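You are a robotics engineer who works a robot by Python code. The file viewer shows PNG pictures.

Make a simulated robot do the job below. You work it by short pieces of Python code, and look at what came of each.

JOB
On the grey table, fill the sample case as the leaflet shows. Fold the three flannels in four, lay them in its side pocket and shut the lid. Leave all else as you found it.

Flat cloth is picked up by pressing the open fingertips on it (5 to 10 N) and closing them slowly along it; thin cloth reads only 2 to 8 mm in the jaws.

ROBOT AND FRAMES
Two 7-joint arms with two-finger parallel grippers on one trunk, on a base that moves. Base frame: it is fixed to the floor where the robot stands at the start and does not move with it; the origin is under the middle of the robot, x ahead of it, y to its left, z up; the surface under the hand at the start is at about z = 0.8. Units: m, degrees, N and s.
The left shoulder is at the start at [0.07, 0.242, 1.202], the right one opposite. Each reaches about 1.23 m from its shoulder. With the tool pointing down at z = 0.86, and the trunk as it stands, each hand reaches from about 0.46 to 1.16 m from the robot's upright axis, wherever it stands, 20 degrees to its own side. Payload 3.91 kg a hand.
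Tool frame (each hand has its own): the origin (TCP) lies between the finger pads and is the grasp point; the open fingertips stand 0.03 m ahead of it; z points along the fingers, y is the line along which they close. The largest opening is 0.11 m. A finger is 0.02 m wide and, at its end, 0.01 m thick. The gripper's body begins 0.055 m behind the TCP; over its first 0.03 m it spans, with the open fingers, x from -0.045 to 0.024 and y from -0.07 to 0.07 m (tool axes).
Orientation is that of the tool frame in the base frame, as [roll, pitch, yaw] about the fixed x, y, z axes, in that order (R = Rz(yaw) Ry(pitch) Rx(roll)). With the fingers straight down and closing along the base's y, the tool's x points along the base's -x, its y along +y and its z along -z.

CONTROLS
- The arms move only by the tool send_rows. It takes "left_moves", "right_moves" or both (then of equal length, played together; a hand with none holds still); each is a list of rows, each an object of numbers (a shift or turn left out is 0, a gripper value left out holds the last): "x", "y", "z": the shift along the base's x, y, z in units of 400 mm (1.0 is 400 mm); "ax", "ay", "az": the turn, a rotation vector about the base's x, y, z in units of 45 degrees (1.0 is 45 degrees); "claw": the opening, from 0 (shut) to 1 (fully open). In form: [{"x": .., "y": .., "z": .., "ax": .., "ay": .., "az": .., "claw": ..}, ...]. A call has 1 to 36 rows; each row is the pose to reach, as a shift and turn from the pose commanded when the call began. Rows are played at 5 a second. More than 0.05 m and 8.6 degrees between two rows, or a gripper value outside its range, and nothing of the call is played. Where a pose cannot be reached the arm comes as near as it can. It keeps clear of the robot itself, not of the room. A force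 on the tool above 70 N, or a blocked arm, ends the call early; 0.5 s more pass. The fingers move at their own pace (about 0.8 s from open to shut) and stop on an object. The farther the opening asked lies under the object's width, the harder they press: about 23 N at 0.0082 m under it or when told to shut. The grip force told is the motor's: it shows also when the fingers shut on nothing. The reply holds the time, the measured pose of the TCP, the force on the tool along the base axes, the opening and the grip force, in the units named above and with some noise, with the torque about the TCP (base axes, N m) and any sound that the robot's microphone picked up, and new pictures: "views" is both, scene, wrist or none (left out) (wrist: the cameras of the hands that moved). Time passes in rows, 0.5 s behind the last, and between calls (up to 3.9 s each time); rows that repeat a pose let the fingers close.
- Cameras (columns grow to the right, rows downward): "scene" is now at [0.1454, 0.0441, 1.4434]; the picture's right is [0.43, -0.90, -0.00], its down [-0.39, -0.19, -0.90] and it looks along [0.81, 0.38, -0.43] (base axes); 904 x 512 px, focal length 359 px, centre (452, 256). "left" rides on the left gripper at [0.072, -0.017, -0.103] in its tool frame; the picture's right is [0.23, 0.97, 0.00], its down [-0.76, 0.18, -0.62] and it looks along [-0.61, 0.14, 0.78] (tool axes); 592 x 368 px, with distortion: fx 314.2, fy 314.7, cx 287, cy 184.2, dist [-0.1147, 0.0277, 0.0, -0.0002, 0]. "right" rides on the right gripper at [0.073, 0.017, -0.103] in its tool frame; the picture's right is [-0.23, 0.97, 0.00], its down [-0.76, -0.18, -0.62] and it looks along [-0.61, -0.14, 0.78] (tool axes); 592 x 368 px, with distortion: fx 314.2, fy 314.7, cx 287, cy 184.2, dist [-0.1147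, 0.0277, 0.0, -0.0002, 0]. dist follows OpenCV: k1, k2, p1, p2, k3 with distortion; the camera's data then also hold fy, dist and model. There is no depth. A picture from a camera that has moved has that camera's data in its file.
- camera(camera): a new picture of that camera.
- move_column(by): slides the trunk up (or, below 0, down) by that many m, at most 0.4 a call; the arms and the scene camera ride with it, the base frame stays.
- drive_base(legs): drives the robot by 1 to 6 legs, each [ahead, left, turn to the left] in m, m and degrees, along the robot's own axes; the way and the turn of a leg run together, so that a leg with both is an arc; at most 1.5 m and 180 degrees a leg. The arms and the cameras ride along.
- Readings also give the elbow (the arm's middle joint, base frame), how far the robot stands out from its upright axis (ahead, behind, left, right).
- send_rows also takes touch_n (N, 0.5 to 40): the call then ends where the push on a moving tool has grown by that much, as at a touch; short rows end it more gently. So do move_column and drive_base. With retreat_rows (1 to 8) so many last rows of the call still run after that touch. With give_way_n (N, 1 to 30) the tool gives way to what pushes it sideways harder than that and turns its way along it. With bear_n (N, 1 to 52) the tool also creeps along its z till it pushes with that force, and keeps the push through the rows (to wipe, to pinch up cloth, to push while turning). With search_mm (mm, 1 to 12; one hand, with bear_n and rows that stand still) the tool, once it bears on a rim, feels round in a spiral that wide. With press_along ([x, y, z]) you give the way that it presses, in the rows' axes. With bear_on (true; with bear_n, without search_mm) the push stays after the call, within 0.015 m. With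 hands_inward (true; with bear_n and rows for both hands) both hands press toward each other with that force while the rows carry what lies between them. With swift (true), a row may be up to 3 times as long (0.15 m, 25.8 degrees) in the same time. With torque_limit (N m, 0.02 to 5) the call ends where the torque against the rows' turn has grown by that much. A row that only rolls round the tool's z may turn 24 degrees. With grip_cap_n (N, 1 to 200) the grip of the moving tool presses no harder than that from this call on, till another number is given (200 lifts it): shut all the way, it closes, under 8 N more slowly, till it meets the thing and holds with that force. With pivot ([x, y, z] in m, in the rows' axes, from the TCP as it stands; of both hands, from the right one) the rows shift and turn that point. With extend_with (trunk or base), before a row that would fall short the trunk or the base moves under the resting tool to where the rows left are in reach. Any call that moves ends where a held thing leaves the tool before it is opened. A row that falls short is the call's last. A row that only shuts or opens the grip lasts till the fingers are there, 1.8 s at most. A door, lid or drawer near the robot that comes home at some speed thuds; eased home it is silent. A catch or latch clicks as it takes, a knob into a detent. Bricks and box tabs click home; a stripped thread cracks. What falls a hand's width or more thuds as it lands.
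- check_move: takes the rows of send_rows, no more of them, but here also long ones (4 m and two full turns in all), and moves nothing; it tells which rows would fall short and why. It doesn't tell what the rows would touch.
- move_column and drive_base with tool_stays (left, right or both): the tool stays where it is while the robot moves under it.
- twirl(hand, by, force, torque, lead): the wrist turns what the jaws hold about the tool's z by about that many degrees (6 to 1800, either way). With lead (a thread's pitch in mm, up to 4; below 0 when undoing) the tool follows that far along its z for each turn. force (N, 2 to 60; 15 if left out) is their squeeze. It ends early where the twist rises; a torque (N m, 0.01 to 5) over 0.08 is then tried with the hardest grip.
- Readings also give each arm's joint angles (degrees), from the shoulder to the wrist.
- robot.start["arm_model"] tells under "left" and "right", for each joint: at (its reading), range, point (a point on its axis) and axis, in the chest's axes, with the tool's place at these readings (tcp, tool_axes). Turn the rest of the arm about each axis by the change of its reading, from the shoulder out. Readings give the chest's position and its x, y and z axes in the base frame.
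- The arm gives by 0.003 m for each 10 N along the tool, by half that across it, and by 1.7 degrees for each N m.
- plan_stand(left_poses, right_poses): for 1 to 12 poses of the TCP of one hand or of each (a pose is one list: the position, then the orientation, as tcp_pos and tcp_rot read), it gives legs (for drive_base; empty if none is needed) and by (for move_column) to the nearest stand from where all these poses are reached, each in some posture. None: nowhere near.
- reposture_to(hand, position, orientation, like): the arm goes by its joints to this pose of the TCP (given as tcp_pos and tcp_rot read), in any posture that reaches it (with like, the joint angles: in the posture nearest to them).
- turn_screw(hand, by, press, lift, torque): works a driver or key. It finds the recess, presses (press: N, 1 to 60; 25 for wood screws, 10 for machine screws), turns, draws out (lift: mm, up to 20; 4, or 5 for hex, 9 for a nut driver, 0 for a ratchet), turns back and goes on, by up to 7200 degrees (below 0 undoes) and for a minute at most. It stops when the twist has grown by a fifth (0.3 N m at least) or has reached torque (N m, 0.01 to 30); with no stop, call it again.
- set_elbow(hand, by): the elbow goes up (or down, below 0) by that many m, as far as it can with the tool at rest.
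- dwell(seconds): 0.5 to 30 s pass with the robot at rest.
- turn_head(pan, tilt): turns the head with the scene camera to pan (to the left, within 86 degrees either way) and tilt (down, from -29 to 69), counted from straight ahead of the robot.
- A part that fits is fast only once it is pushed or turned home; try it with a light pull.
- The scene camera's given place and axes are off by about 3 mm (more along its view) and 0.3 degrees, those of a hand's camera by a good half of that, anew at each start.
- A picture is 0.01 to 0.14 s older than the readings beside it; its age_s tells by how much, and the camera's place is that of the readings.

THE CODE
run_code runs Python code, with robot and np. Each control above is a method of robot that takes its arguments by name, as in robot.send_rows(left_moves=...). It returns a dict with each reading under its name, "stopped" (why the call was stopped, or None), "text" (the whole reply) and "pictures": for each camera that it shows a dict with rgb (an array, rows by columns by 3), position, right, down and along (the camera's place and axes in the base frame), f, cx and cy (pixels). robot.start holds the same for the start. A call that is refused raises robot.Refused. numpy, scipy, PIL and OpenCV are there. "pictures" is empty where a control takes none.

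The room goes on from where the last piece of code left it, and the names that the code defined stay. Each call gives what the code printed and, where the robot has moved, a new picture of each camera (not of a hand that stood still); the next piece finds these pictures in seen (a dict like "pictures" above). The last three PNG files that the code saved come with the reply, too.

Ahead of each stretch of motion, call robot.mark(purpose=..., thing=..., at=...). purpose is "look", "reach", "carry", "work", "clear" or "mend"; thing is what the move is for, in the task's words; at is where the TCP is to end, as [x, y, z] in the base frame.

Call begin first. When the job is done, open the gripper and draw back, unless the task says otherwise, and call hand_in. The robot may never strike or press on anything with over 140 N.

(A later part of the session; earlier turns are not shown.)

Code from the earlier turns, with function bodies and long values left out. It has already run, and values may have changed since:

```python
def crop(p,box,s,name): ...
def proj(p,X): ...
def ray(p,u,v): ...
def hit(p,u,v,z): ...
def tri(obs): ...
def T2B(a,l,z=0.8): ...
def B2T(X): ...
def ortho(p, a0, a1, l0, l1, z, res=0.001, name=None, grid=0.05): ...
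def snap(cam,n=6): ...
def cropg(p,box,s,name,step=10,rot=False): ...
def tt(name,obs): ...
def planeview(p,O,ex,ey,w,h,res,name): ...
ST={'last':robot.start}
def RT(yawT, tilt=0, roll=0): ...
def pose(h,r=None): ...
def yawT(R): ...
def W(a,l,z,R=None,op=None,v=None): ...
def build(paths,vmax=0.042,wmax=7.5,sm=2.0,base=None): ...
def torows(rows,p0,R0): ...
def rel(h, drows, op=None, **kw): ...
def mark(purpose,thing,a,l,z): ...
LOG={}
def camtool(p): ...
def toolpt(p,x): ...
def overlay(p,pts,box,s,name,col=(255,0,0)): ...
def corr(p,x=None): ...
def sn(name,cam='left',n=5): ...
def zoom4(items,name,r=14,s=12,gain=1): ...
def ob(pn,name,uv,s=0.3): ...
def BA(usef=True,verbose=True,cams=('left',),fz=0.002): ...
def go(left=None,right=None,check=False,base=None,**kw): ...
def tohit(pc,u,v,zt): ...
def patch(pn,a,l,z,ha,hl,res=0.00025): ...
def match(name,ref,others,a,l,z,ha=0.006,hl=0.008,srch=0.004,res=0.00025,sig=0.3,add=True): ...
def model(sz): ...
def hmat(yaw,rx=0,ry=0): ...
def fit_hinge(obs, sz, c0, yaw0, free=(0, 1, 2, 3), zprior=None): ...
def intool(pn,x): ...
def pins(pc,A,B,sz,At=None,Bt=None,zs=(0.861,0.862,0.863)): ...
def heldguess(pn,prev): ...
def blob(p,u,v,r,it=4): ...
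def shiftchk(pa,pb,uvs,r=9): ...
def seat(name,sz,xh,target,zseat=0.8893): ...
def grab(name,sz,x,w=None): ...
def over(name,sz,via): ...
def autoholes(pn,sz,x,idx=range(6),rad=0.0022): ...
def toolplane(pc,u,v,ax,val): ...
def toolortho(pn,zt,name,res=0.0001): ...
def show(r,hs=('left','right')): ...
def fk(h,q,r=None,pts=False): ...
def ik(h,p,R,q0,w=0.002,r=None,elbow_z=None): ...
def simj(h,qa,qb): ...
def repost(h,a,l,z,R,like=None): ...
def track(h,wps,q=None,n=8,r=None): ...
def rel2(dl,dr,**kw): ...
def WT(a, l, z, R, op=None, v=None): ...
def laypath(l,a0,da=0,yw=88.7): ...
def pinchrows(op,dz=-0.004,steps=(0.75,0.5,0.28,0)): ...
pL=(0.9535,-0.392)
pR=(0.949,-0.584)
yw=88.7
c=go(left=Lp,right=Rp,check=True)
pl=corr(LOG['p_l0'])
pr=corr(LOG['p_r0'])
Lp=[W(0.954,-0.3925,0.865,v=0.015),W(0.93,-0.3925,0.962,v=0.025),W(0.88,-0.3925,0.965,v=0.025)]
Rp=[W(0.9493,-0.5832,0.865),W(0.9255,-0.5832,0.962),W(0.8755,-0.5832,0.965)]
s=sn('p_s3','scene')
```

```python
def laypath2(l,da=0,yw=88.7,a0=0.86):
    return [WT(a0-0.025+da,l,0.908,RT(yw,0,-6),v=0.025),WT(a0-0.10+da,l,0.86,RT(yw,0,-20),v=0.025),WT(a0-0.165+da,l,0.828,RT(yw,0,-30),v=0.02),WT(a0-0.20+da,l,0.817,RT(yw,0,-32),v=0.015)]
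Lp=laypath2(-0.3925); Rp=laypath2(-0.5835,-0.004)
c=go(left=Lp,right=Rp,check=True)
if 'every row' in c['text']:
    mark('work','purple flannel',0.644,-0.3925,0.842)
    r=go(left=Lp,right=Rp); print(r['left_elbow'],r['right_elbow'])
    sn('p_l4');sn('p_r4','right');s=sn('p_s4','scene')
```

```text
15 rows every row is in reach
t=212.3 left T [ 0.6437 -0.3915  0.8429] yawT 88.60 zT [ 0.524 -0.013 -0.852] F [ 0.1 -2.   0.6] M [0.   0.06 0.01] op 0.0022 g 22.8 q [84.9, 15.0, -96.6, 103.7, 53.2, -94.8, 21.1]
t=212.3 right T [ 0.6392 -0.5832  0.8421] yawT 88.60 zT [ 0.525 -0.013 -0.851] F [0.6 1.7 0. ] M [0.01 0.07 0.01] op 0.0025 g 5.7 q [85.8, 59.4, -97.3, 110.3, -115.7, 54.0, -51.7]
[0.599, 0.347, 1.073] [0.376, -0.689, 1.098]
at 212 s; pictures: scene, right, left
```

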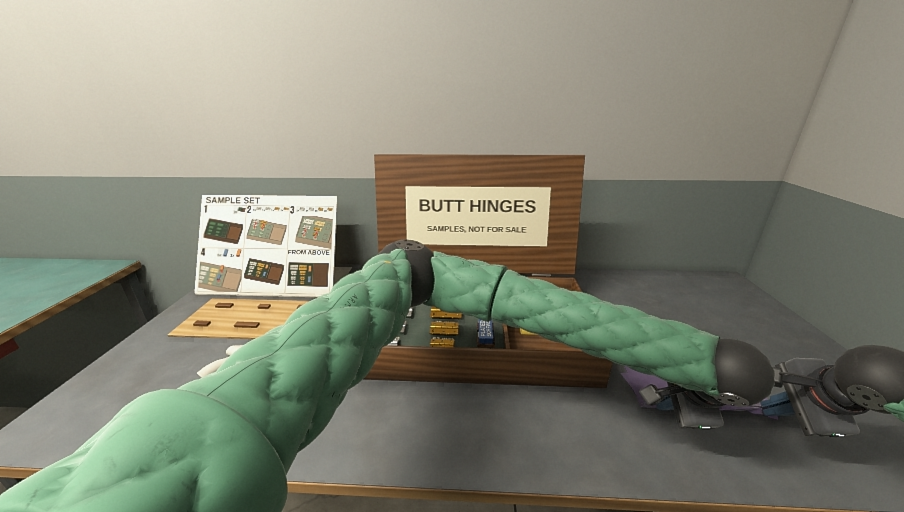

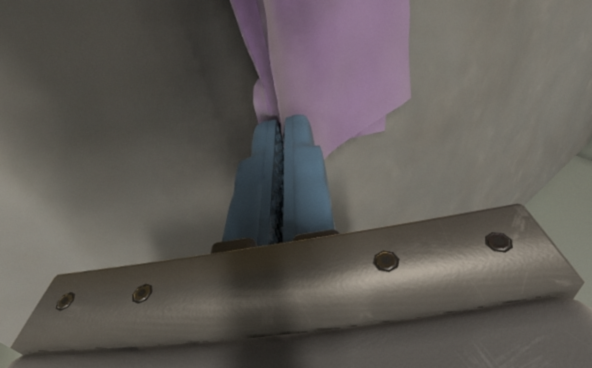

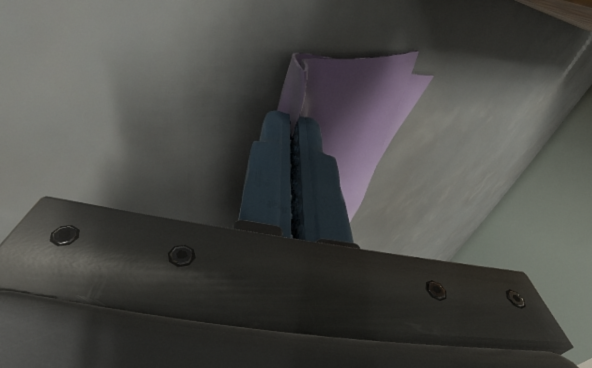

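```python
mark('clear','purple flannel',0.62,-0.39,0.88)
r=rel2([(0,0,0.001,0.022)],[(0,0,0.001,0.022)])
Lp=[W(0.623,-0.392,0.872,v=0.02),W(0.635,-0.395,0.92,RT(100,0,-15),0.04),W(0.685,-0.48,0.95,RT(178.7),0.06)]
Rp=[W(0.619,-0.583,0.872,v=0.02),W(0.62,-0.62,0.93,RT(88.7,0,-15),0.04),W(0.66,-0.72,1.0,RT(88.7),0.05)]
c=go(left=Lp,right=Rp,check=True)
if 'every row' in c['text']:
    mark('reach','purple flannel',0.70,-0.488,0.835)
    r=go(left=Lp,right=Rp); print(r['left_elbow'],r['right_elbow'])
    p=sn('p_l5');s=sn('p_s5','scene')
    cropg(s,(600,320,820,450),5,'a.png',step=0)
    ortho(corr(s),0.58,0.84,-0.68,-0.3,0.805,0.0004,'b.png',0.02)
    ortho(corr(p),0.58,0.84,-0.68,-0.3,0.805,0.0004,'c.png',0.02)
```

```text
t=213.2 left T [ 0.6438 -0.3919  0.8433] yawT 88.60 zT [ 0.531 -0.01  -0.847] F [ 0.2 -0.5  0.4] M [0.05 0.04 0.03] op 0.0222 g 0.1 q [85.0, 14.9, -96.8, 103.7, 52.9, -95.0, 21.2]
t=213.2 right T [ 0.6397 -0.5836  0.8431] yawT 88.60 zT [ 0.533 -0.012 -0.846] F [0.5 0.2 0.1] M [-0.02  0.06  0.  ] op 0.0215 g 0.0 q [85.7, 59.5, -97.1, 110.4, -116.0, 53.6, -51.5]
18 rows every row is in reach
t=217.1 left T [ 0.6851 -0.4801  0.9501] yawT 178.80 zT [ 0.002  0.005 -1.   ] F [0.2 0.  0.3] M [-0.01  0.03  0.01] op 0.0592 g 0.1 q [81.8, 7.0, -75.5, 79.8, 78.7, -101.5, 91.9]
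t=217.1 right T [ 0.6598 -0.7197  1.0006] yawT 88.90 zT [ 0.     0.002 -1.   ] F [ 0.4 -0.1  0.3] M [0.   0.05 0.01] op 0.0495 g 0.0 q [99.4, 51.6, -95.9, 84.1, -84.7, 91.7, -79.1]
[0.607, 0.272, 1.057] [0.43, -0.644, 1.181]
at 217 s; pictures: scene, right, left, a.png, b.png, c.png
```

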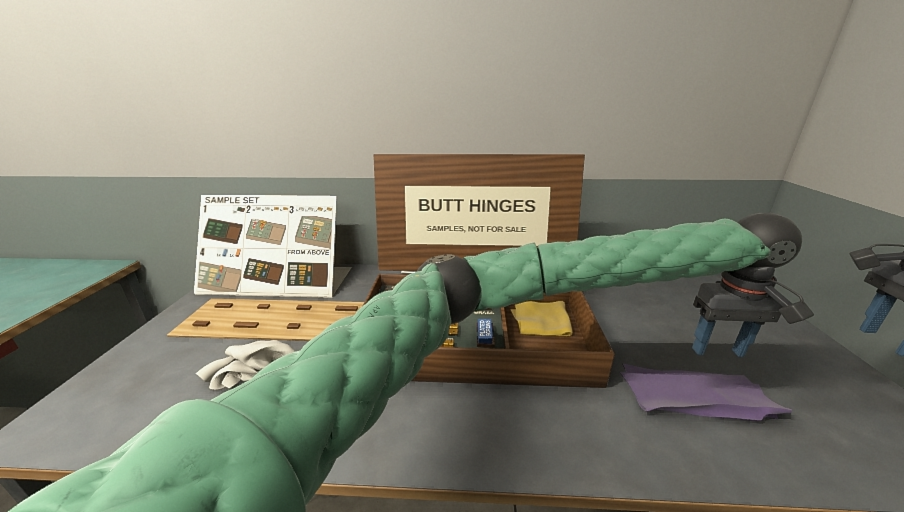

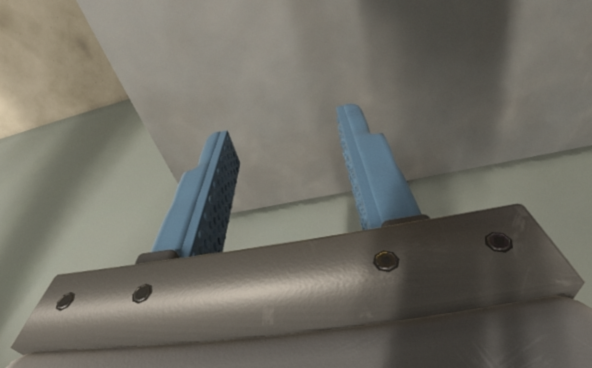

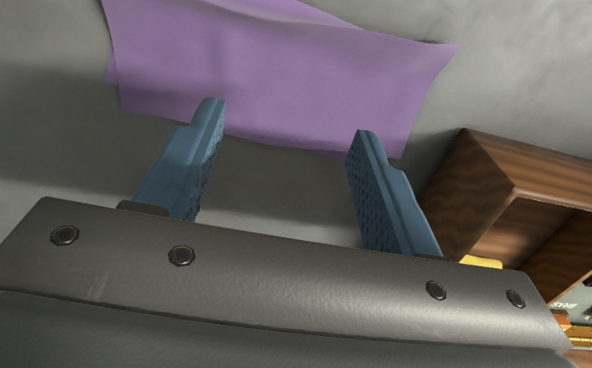

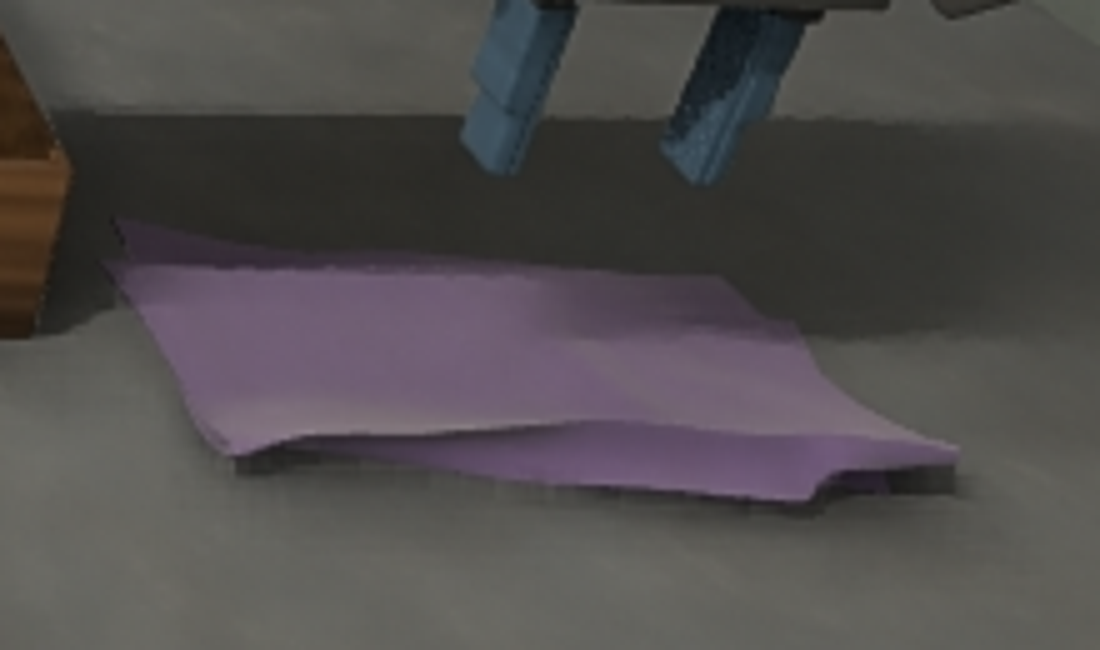

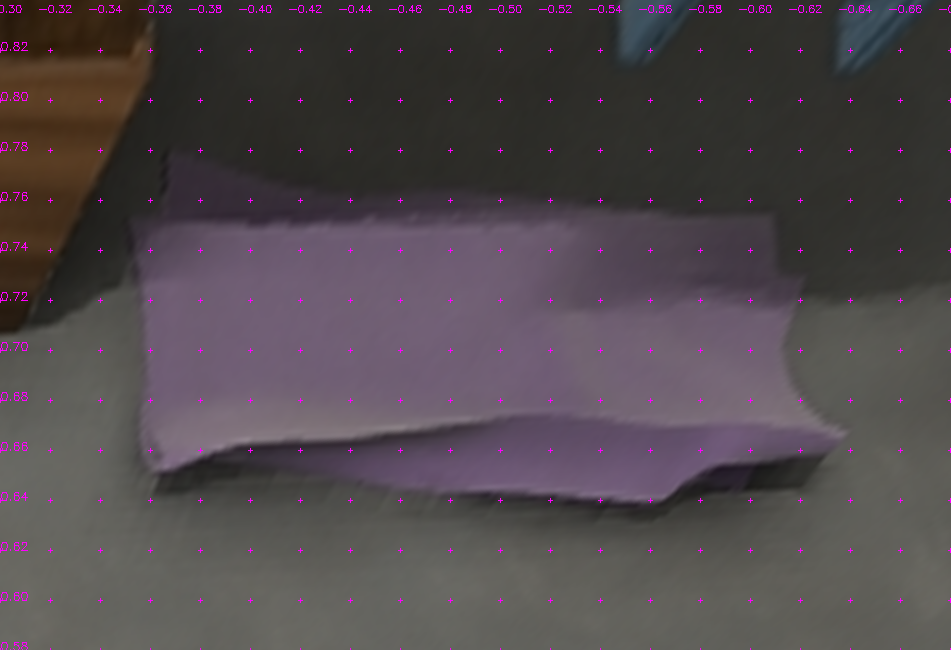

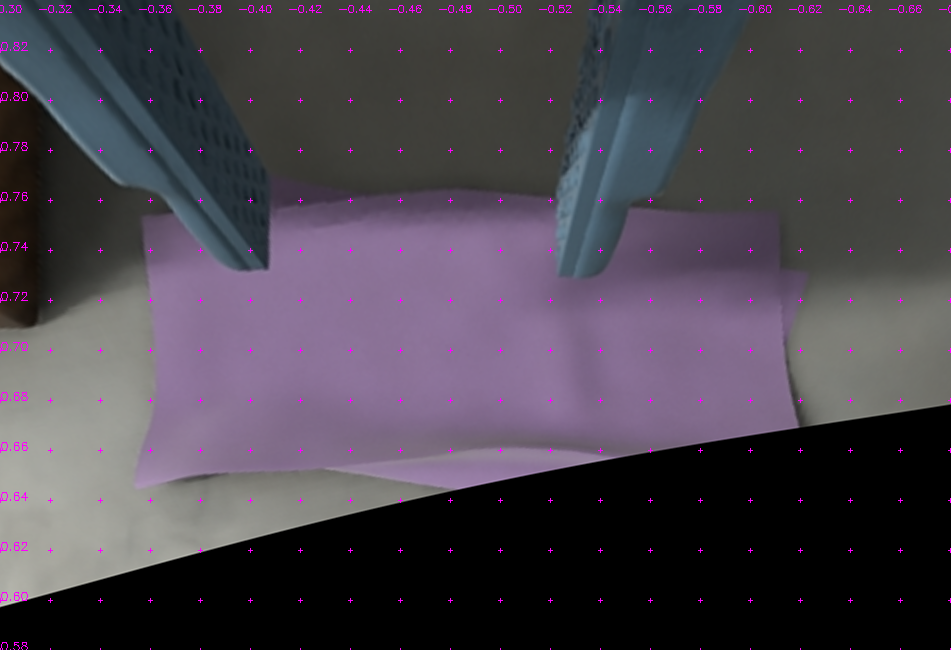

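```python
cA=(0.7495,-0.585)
Lp=[W(0.72,-0.53,0.93,RT(179),0.032),W(*cA,0.87,v=0.03),W(*cA,0.838,v=0.015)]
Rp=[W(0.57,-0.715,1.02),W(0.55,-0.71,1.03,op=0.06),W(0.55,-0.71,1.03)]
c=go(left=Lp,right=Rp,check=True)
if 'every row' in c['text']:
    mark('mend','purple flannel',*cA,0.831)
    r=go(left=Lp,right=Rp); print(r['left_elbow'],r['right_elbow'])
    p=sn('p_l6'); ortho(corr(p),0.68,0.82,-0.68,-0.48,0.803,0.0002,'c.png',0.01)
```

```text
10 rows every row is in reach
t=219.5 left T [ 0.7495 -0.5846  0.8376] yawT 178.80 zT [ 0.     0.002 -1.   ] F [ 0.1 -0.3  0.1] M [0.02 0.01 0.01] op 0.0325 g 0.1 q [79.3, -6.5, -79.4, 50.6, 73.9, -91.6, 77.1]
t=219.5 right T [ 0.5498 -0.7107  1.0298] yawT 88.90 zT [-0.002 -0.002 -1.   ] F [0.4 0.  0.1] M [-0.    0.07  0.  ] op 0.0605 g 0.0 q [103.0, 62.5, -95.6, 99.0, -83.8, 94.8, -75.0]
[0.595, 0.145, 1.031] [0.346, -0.705, 1.183]
at 219 s; pictures: scene, right, left, c.png
```

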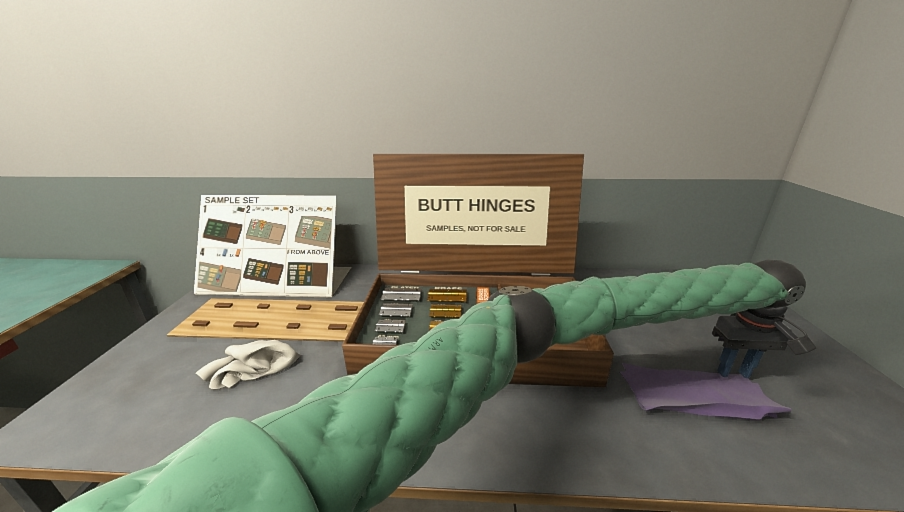

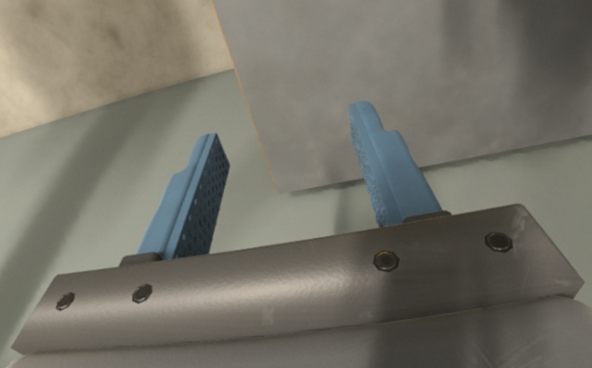

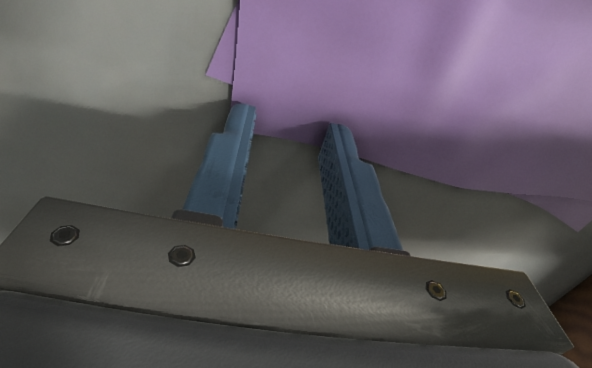

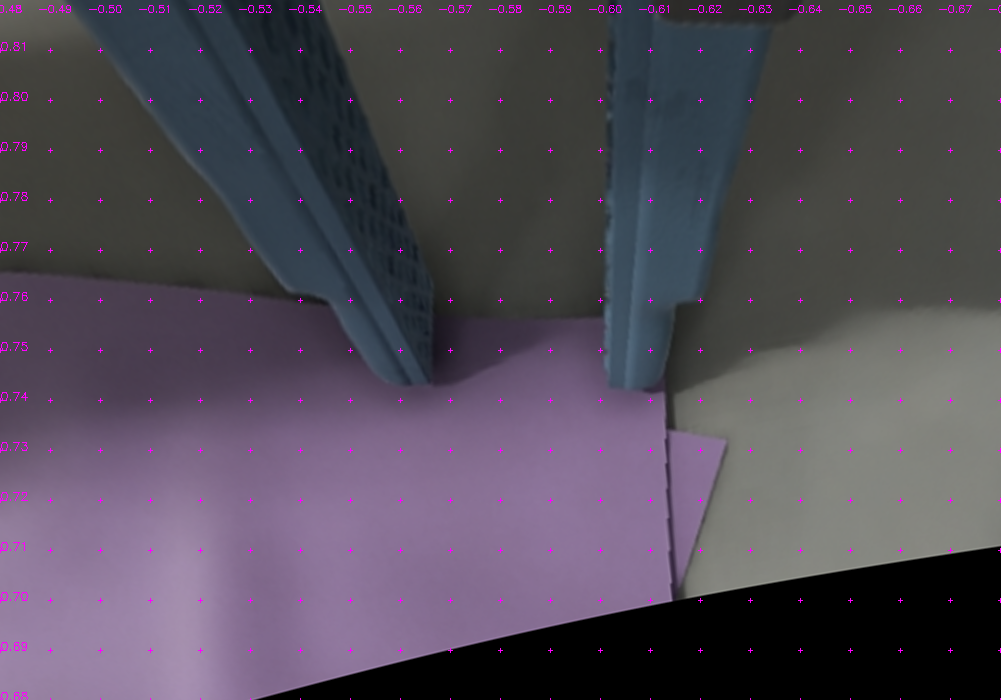

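```python
rows=[(0.002,0,-0.004,0.032)]*4+[(0.002,0,-0.004,0.023),(0.002,0,-0.004,0.014),(0.002,0,-0.004,0),(0.002,0,-0.004,0)]
r=rel2(rows,None,bear_n=7)
p=sn('p_l7')
if r['left_opening']>0.0012:
    r=go(left=[W(0.749,-0.583,0.85,v=0.012),W(0.73,-0.56,0.93,v=0.025)])
    p=sn('p_l8'); s=sn('p_s8','scene'); cropg(s,(600,280,840,450),5,'a.png',step=0)
```

```text
t=221.8 left T [ 0.7516 -0.5851  0.8319] yawT 178.90 zT [ 0.     0.005 -1.   ] F [0.5 0.2 6.7] M [0.01 0.07 0.  ] op 0.0025 g 23.3 q [78.9, -7.0, -79.4, 49.5, 73.5, -91.5, 76.6]
t=223.7 left T [ 0.7299 -0.5598  0.9277] yawT 178.90 zT [ 0.002  0.003 -1.   ] F [-0.1 -0.2  0.3] M [ 0.02 -0.02  0.01] op 0.0022 g 22.6 q [82.7, -2.5, -76.4, 60.4, 76.1, -98.0, 82.4]
at 224 s; pictures: scene, left, a.png
```

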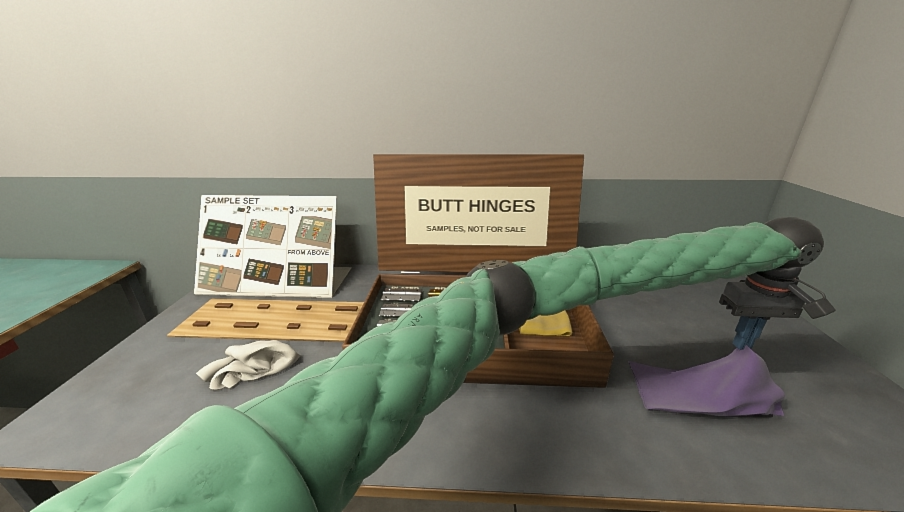

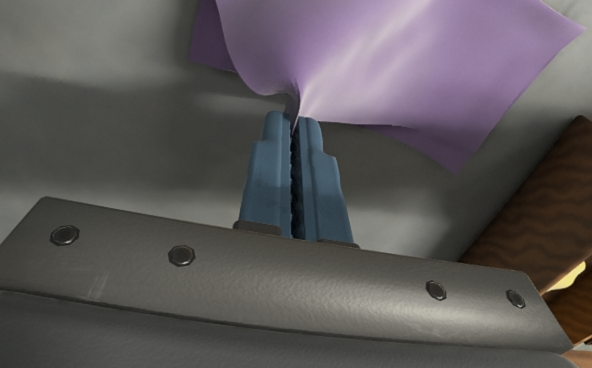

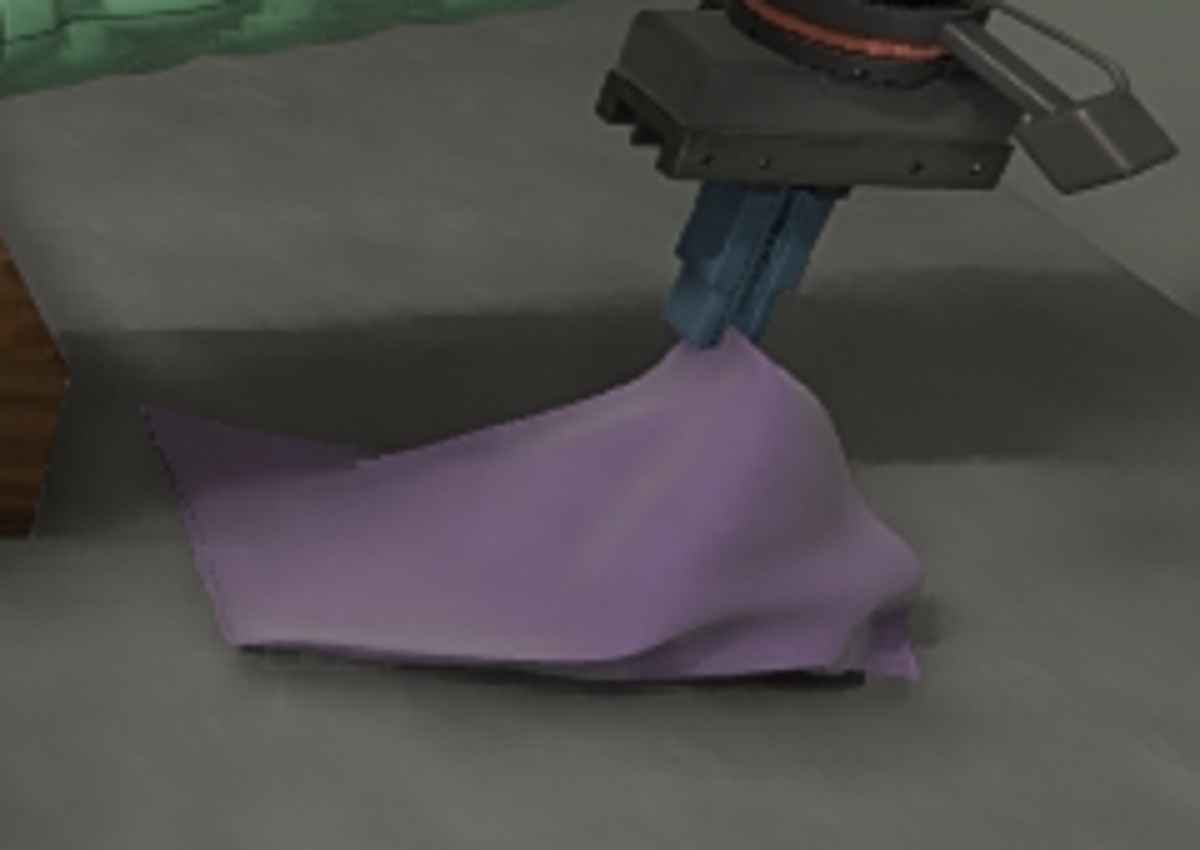

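```python
Lp=[W(0.68,-0.47,1.08,v=0.03),W(0.64,-0.40,1.225,v=0.03)]
c=go(left=Lp,check=True)
if 'every row' in c['text']:
    mark('mend','purple flannel',0.64,-0.40,1.225)
    r=go(left=Lp); print(r['left_elbow'])
    p=sn('p_l9'); s=sn('p_s9','scene'); cropg(s,(600,160,860,440),3.5,'a.png',step=20)
```

```text
14 rows every row is in reach
t=227.0 left T [ 0.6395 -0.4003  1.2255] yawT 178.90 zT [ 0.002  0.003 -1.   ] F [0.  0.3 0.1] M [-0.05 -0.01  0.  ] op 0.0022 g 22.4 q [109.6, 14.2, -83.4, 86.2, 108.0, -102.0, 96.4]
[0.571, 0.339, 1.307]
at 228 s; pictures: scene, left, a.png
```

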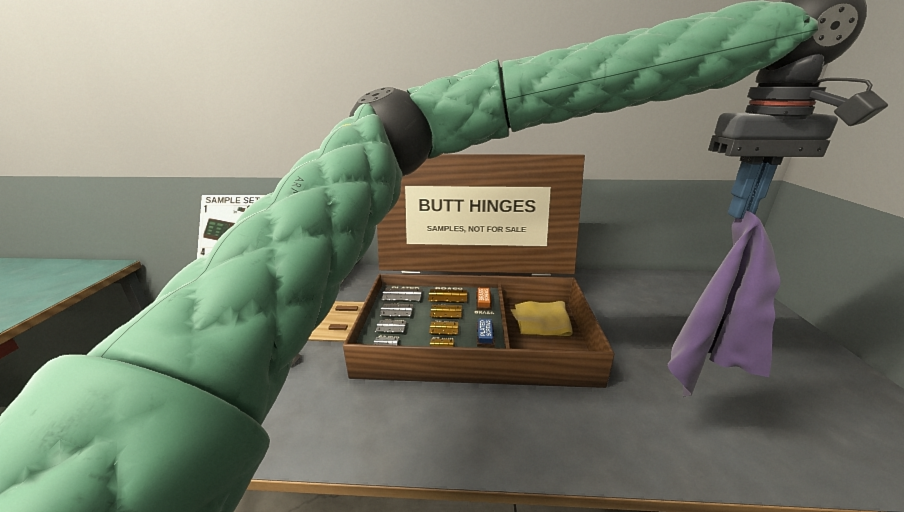

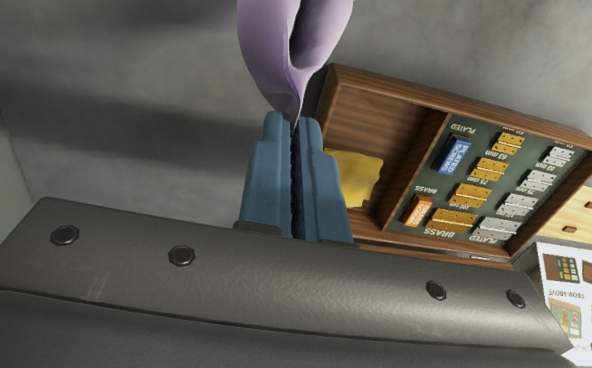

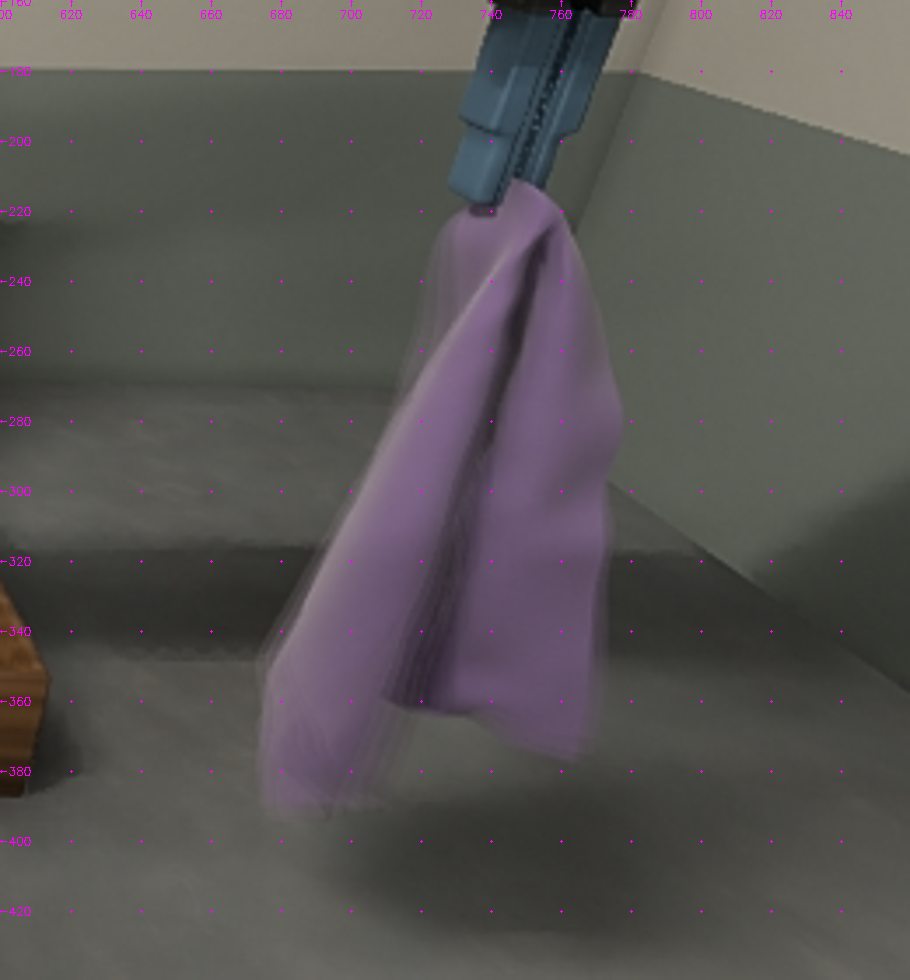

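```python
r=robot.dwell(seconds=2); ST['last']=r
s=sn('p_s9','scene',3); p=sn('p_l9',n=3); cropg(s,(640,190,820,420),4.5,'a.png',step=20)
cropg(p,(300,40,592,280),4,'b.png',step=0)
```

```text
at 234 s; pictures: scene, a.png, b.png
```

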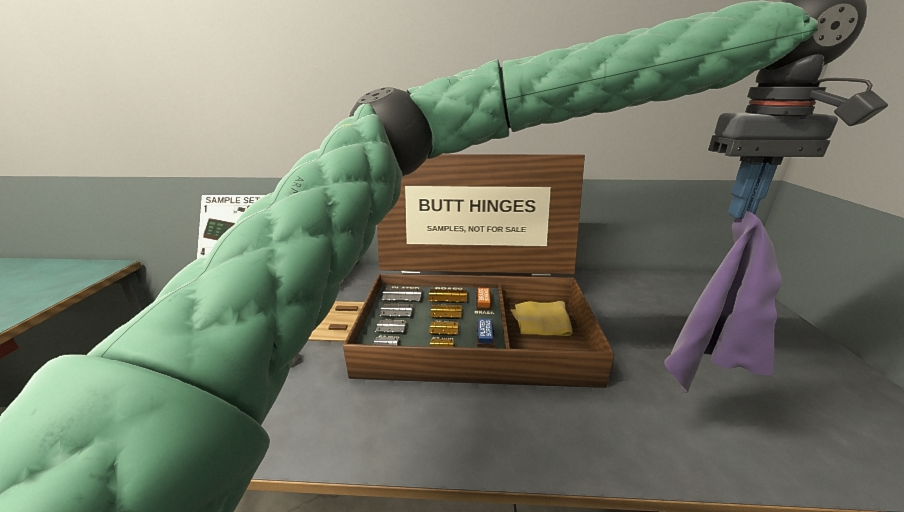

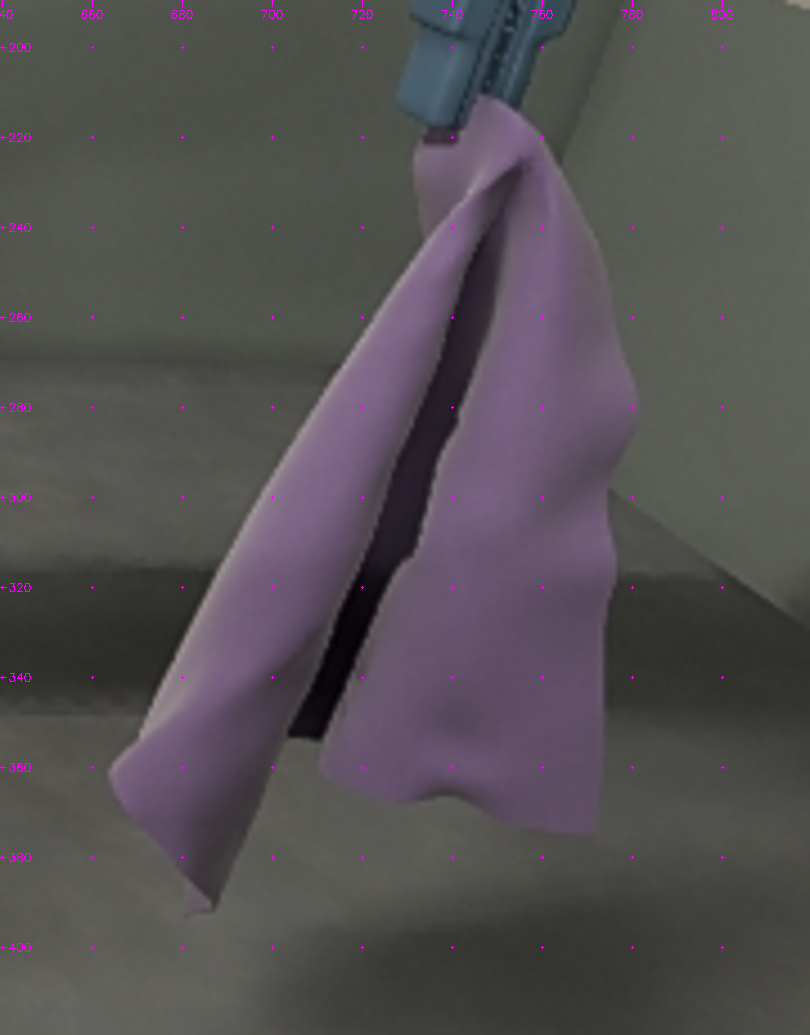

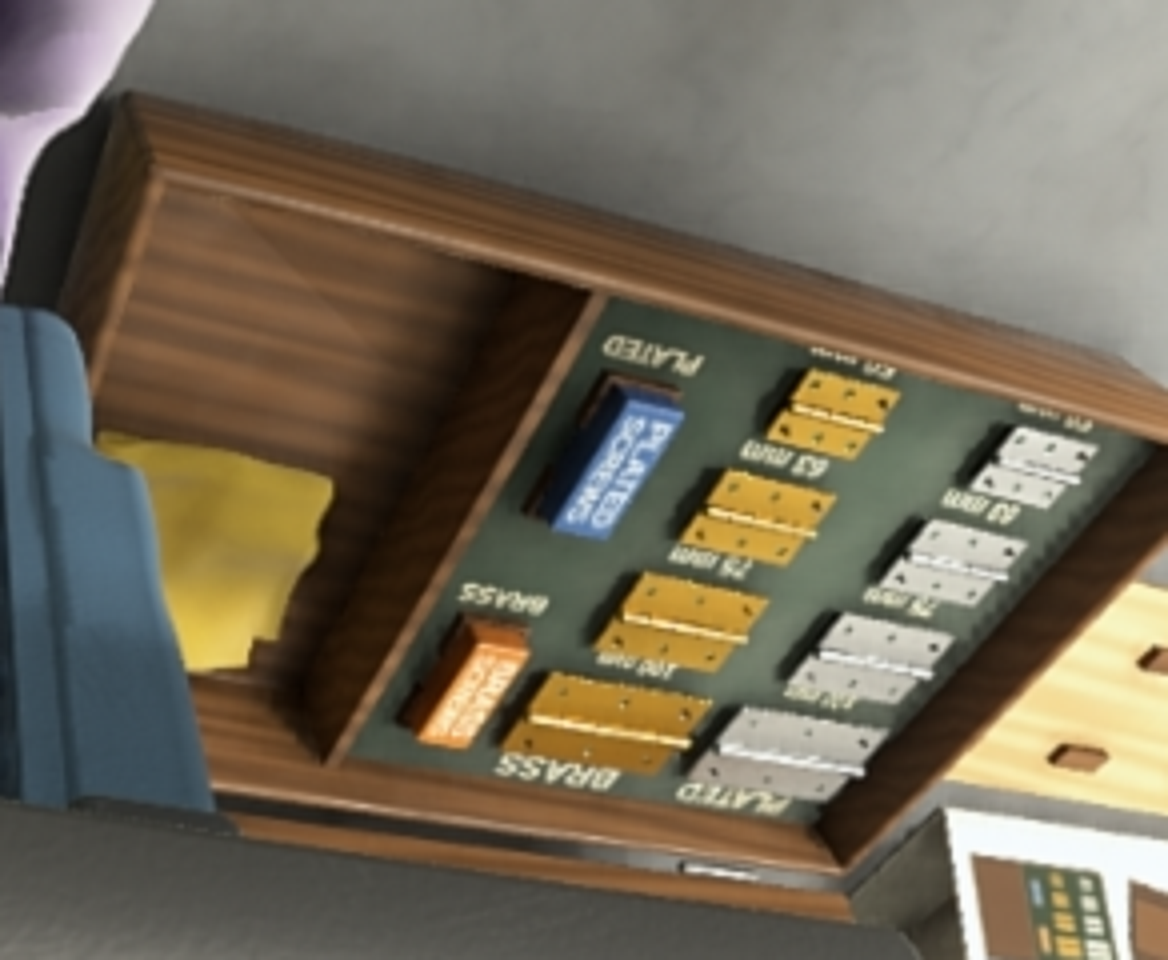

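```python
def raysphere(p,uv,C,Rr):
    o=np.array(p['position']); d=ray(p,*uv); b=(C-o)@d; q=np.linalg.norm(C-o)**2-b*b
    h=np.sqrt(max(0,Rr*Rr-q)); return B2T(o+d*(b-h)),B2T(o+d*(b+h)),np.sqrt(q)
s=corr(LOG['p_s9']); tip=pose('left')[0]+pose('left')[1].apply([0,0,0.03])
for Rr in (0.235,0.245,0.255): print(Rr,raysphere(s,(772,375),tip,Rr))
for Rr in (0.33,0.345): print(Rr,raysphere(s,(686,392),tip,Rr))
print(raysphere(s,(711,361),tip,0.265))
for t in (40,45,55): print(B2T(RT(90,-t).as_matrix()[:,2]),B2T(RT(90,t).as_matrix()[:,2]))
```

```text
0.235 (array([ 0.437 , -0.3302,  1.0993]), array([ 0.5635, -0.4644,  0.9824]), np.float64(0.20807794611612826))
0.245 (array([ 0.4253, -0.3178,  1.1101]), array([ 0.5752, -0.4768,  0.9716]), np.float64(0.20807794611612826))
0.255 (array([ 0.4148, -0.3067,  1.1198]), array([ 0.5856, -0.4879,  0.9619]), np.float64(0.20807794611612826))
0.33 (array([ 0.3794, -0.2077,  1.1313]), array([ 0.641 , -0.4155,  0.8656]), np.float64(0.2517037592579816))
0.345 (array([ 0.3656, -0.1968,  1.1453]), array([ 0.6548, -0.4265,  0.8515]), np.float64(0.2517037592579816))
(array([ 0.4277, -0.2585,  1.1232]), array([ 0.646 , -0.4416,  0.9335]), np.float64(0.20236132857612396))
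[ 0.     -0.6428 -0.766 ] [ 0.      0.6428 -0.766 ]
[ 0.     -0.7071 -0.7071] [ 0.      0.7071 -0.7071]
[ 0.     -0.8192 -0.5736] [ 0.      0.8192 -0.5736]
at 234 s; pictures: none, as the robot has not moved
```

```python
RB=RT(79,72)
Lp=[W(0.64,-0.395,1.225,RT(200)),W(0.64,-0.39,1.225,RT(229))]
Rp=[W(0.58,-0.66,1.03,RT(85,30),0.07),WT(0.645,-0.585,0.995,RB,0.07)]
c=go(left=Lp,right=Rp,check=True,wmax=6)
track('right',Rp)
if 'every row' in c['text']:
    mark('mend','purple flannel',0.66,-0.50,0.98)
    r=go(left=Lp,right=Rp,wmax=6,hold=4); print(r['left_elbow'],r['right_elbow'])
    p=sn('p_r10','right',2); s=sn('p_s10','scene',2); cropg(s,(640,190,860,420),4.5,'a.png',step=20); cropg(p,(100,0,500,260),3,'b.png',step=20)
```

```text
15 rows every row is in reach
right [ 0.58 -0.66  1.03] yaw 85 [ 96.  60. -90.  91. -58.  88. -76.] err 0.0 elbowT [ 0.0744 -0.79    1.1496]
right [ 0.6396 -0.613   1.0043] yaw 79 [ 80.  57. -81.  83. -25.  77. -86.] err 0.0 elbowT [ 0.1046 -0.7808  1.0666]
t=237.9 left T [ 0.6403 -0.3895  1.2251] yawT 229.10 zT [-0.001  0.001 -1.   ] F [0.3 0.1 0.1] M [-0.02  0.03 -0.02] op 0.0025 g 23.2 q [113.2, 15.7, -88.2, 87.6, 111.8, -98.4, 145.5]
t=237.9 right T [ 0.6397 -0.6132  1.004 ] yawT 78.40 zT [ 0.181  0.934 -0.309] F [1.6 0.4 1.4] M [-0.18  0.11  0.21] op 0.0695 g 0.0 q [79.9, 57.7, -80.4, 84.2, -24.5, 76.3, -85.3]
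[0.557, 0.353, 1.334] [0.386, -0.68, 1.074]
at 238 s; pictures: scene, right, left, a.png, b.png
```

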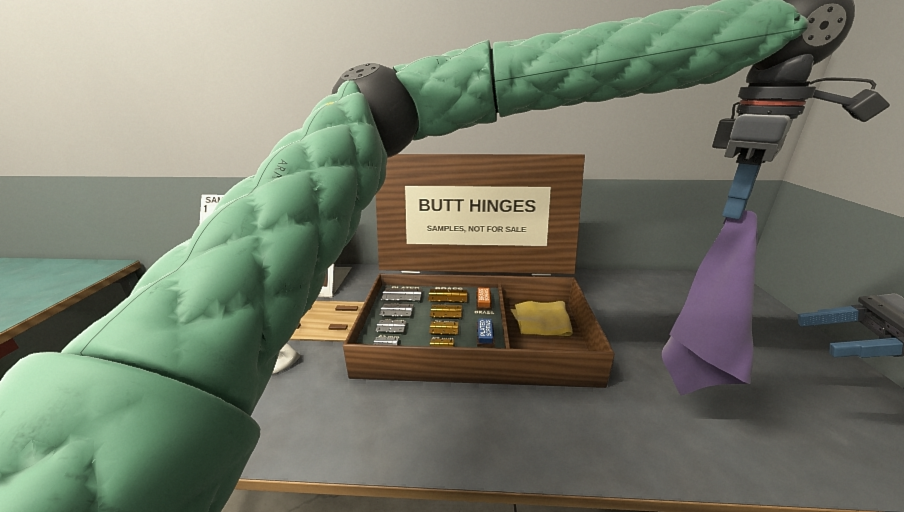

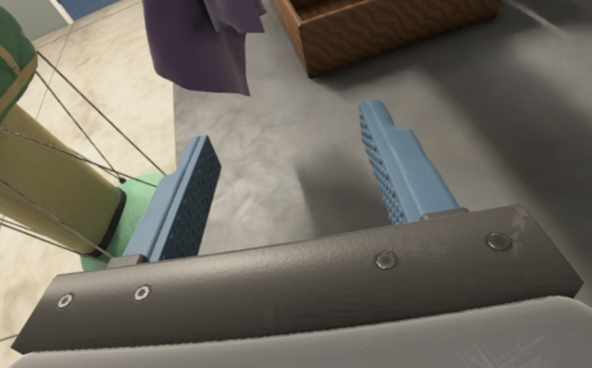

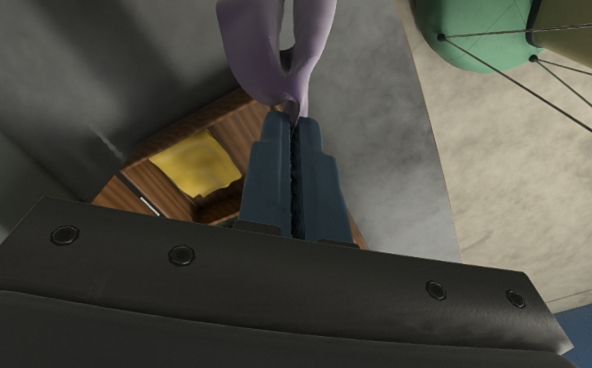

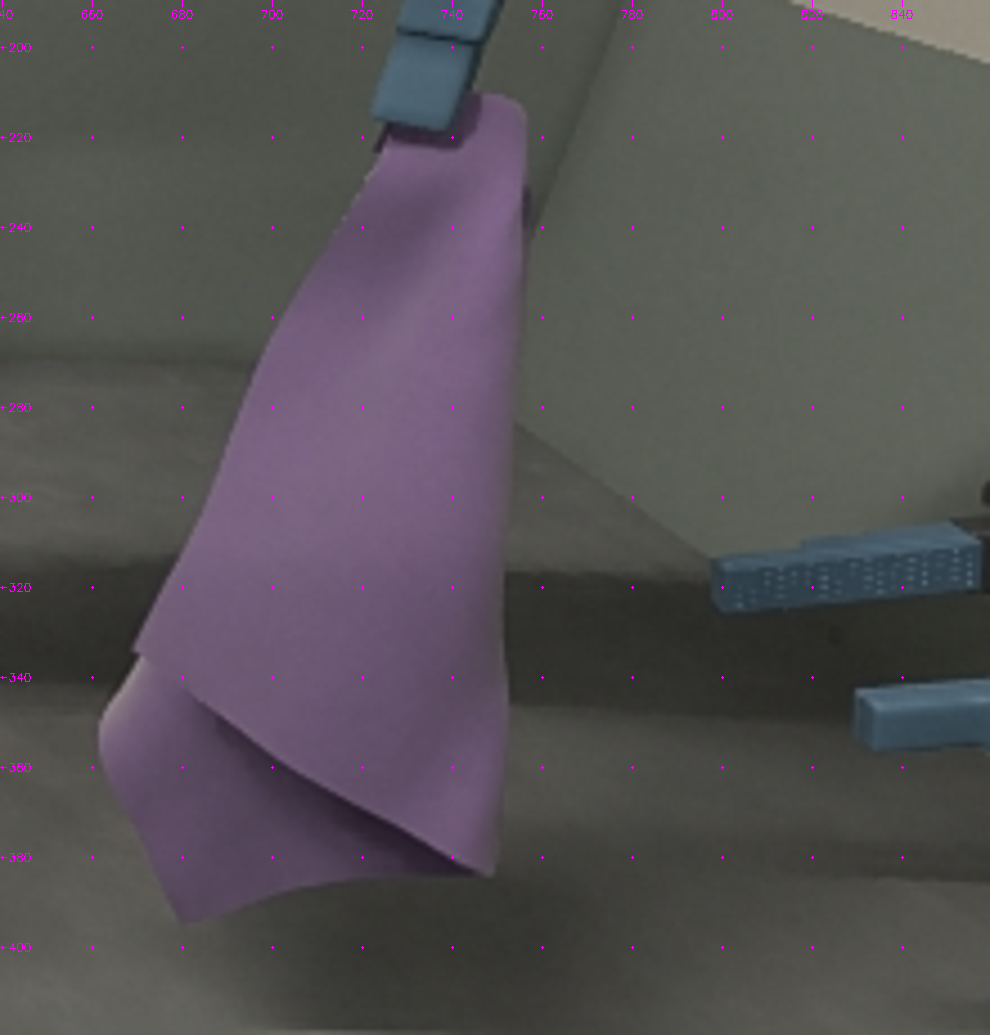

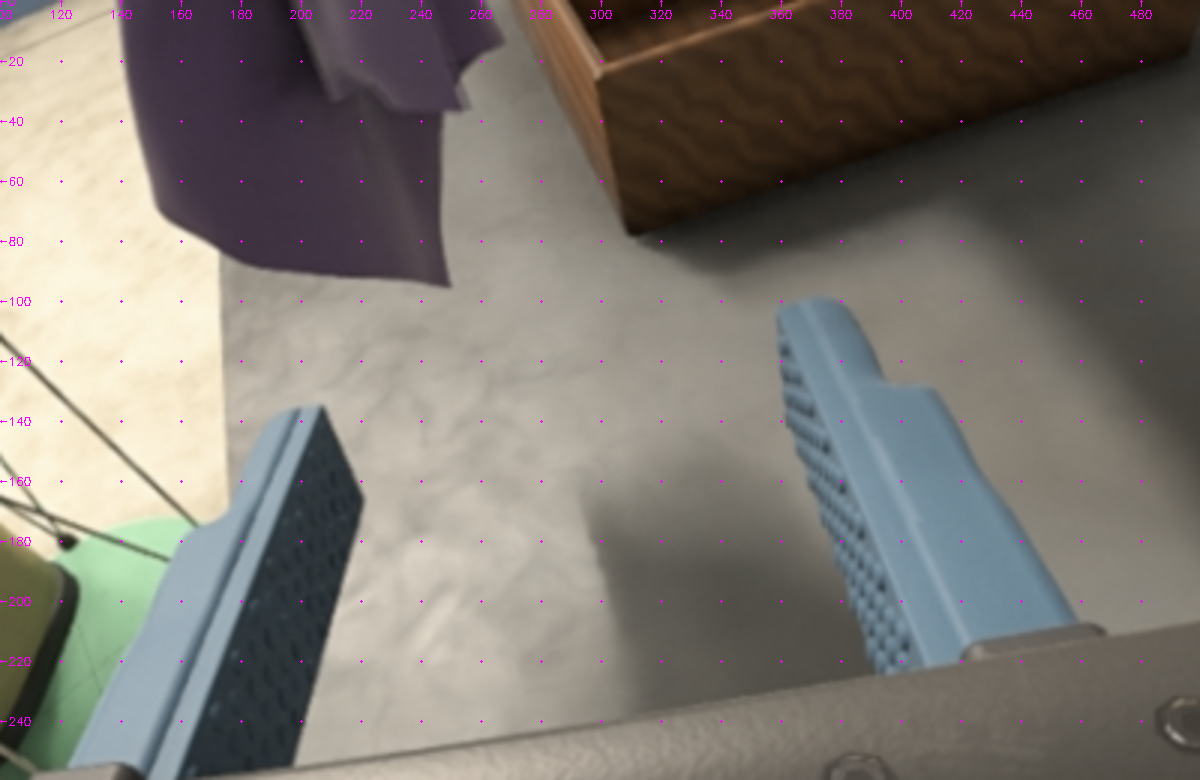

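```python
for i in range(3): robot.camera(camera='scene')
p=sn('p_r10','right',1); s=sn('p_s10','scene',1); l=sn('p_l10','left',1)
q=dict(p); q['rgb']=np.clip(p['rgb'].astype(float)*1.8,0,255).astype(np.uint8)
cropg(q,(120,0,320,110),6.5,'b.png'); cropg(l,(200,0,380,140),5,'c.png'); cropg(s,(640,190,860,420),4.5,'a.png',step=20)
tip=pose('left')[0]+pose('left')[1].apply([0,0,0.03]); pc=corr(p)
for uv in ((256,35),(267,13),(211,33),(153,70)):
    for Rr in (0.235,0.25): print(uv,Rr,raysphere(pc,uv,tip,Rr))
print(tri([(pc,250,95),(corr(s),681,394)]),B2T(tri([(pc,250,95),(corr(s),681,394)])[0]))
```

```text
(256, 35) 0.235 (array([ 0.6459, -0.5601,  1.0337]), array([ 0.65  , -0.4342,  0.9646]), np.float64(0.22374320149595042))
(256, 35) 0.25 (array([ 0.6448, -0.5949,  1.0527]), array([ 0.6511, -0.3994,  0.9455]), np.float64(0.22374320149595042))
(267, 13) 0.235 (array([ 0.6522, -0.5714,  1.0468]), array([ 0.6675, -0.3979,  0.9618]), np.float64(0.21409164553339036))
(267, 13) 0.25 (array([ 0.6496, -0.6002,  1.0609]), array([ 0.67  , -0.3691,  0.9477]), np.float64(0.21409164553339036))
(211, 33) 0.235 (array([ 0.6294, -0.5719,  1.0474]), array([ 0.6115, -0.3966,  0.962 ]), np.float64(0.21362061204241717))
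(211, 33) 0.25 (array([ 0.6324, -0.6005,  1.0613]), array([ 0.6085, -0.368 ,  0.9481]), np.float64(0.21362061204241717))
(153, 70) 0.235 (array([ 0.5954, -0.5521,  1.0316]), array([ 0.5664, -0.465 ,  0.9852]), np.float64(0.2292959997916617))
(153, 70) 0.25 (array([ 0.609 , -0.5929,  1.0533]), array([ 0.5528, -0.4242,  0.9635]), np.float64(0.2292959997916617))
(array([ 0.7273, -0.1264,  0.8772]), [array([ 0.3, -0.5]), array([0.3, 0.4])]) [ 0.6236 -0.3951  0.8772]
at 241 s; pictures: b.png, c.png, a.png
```

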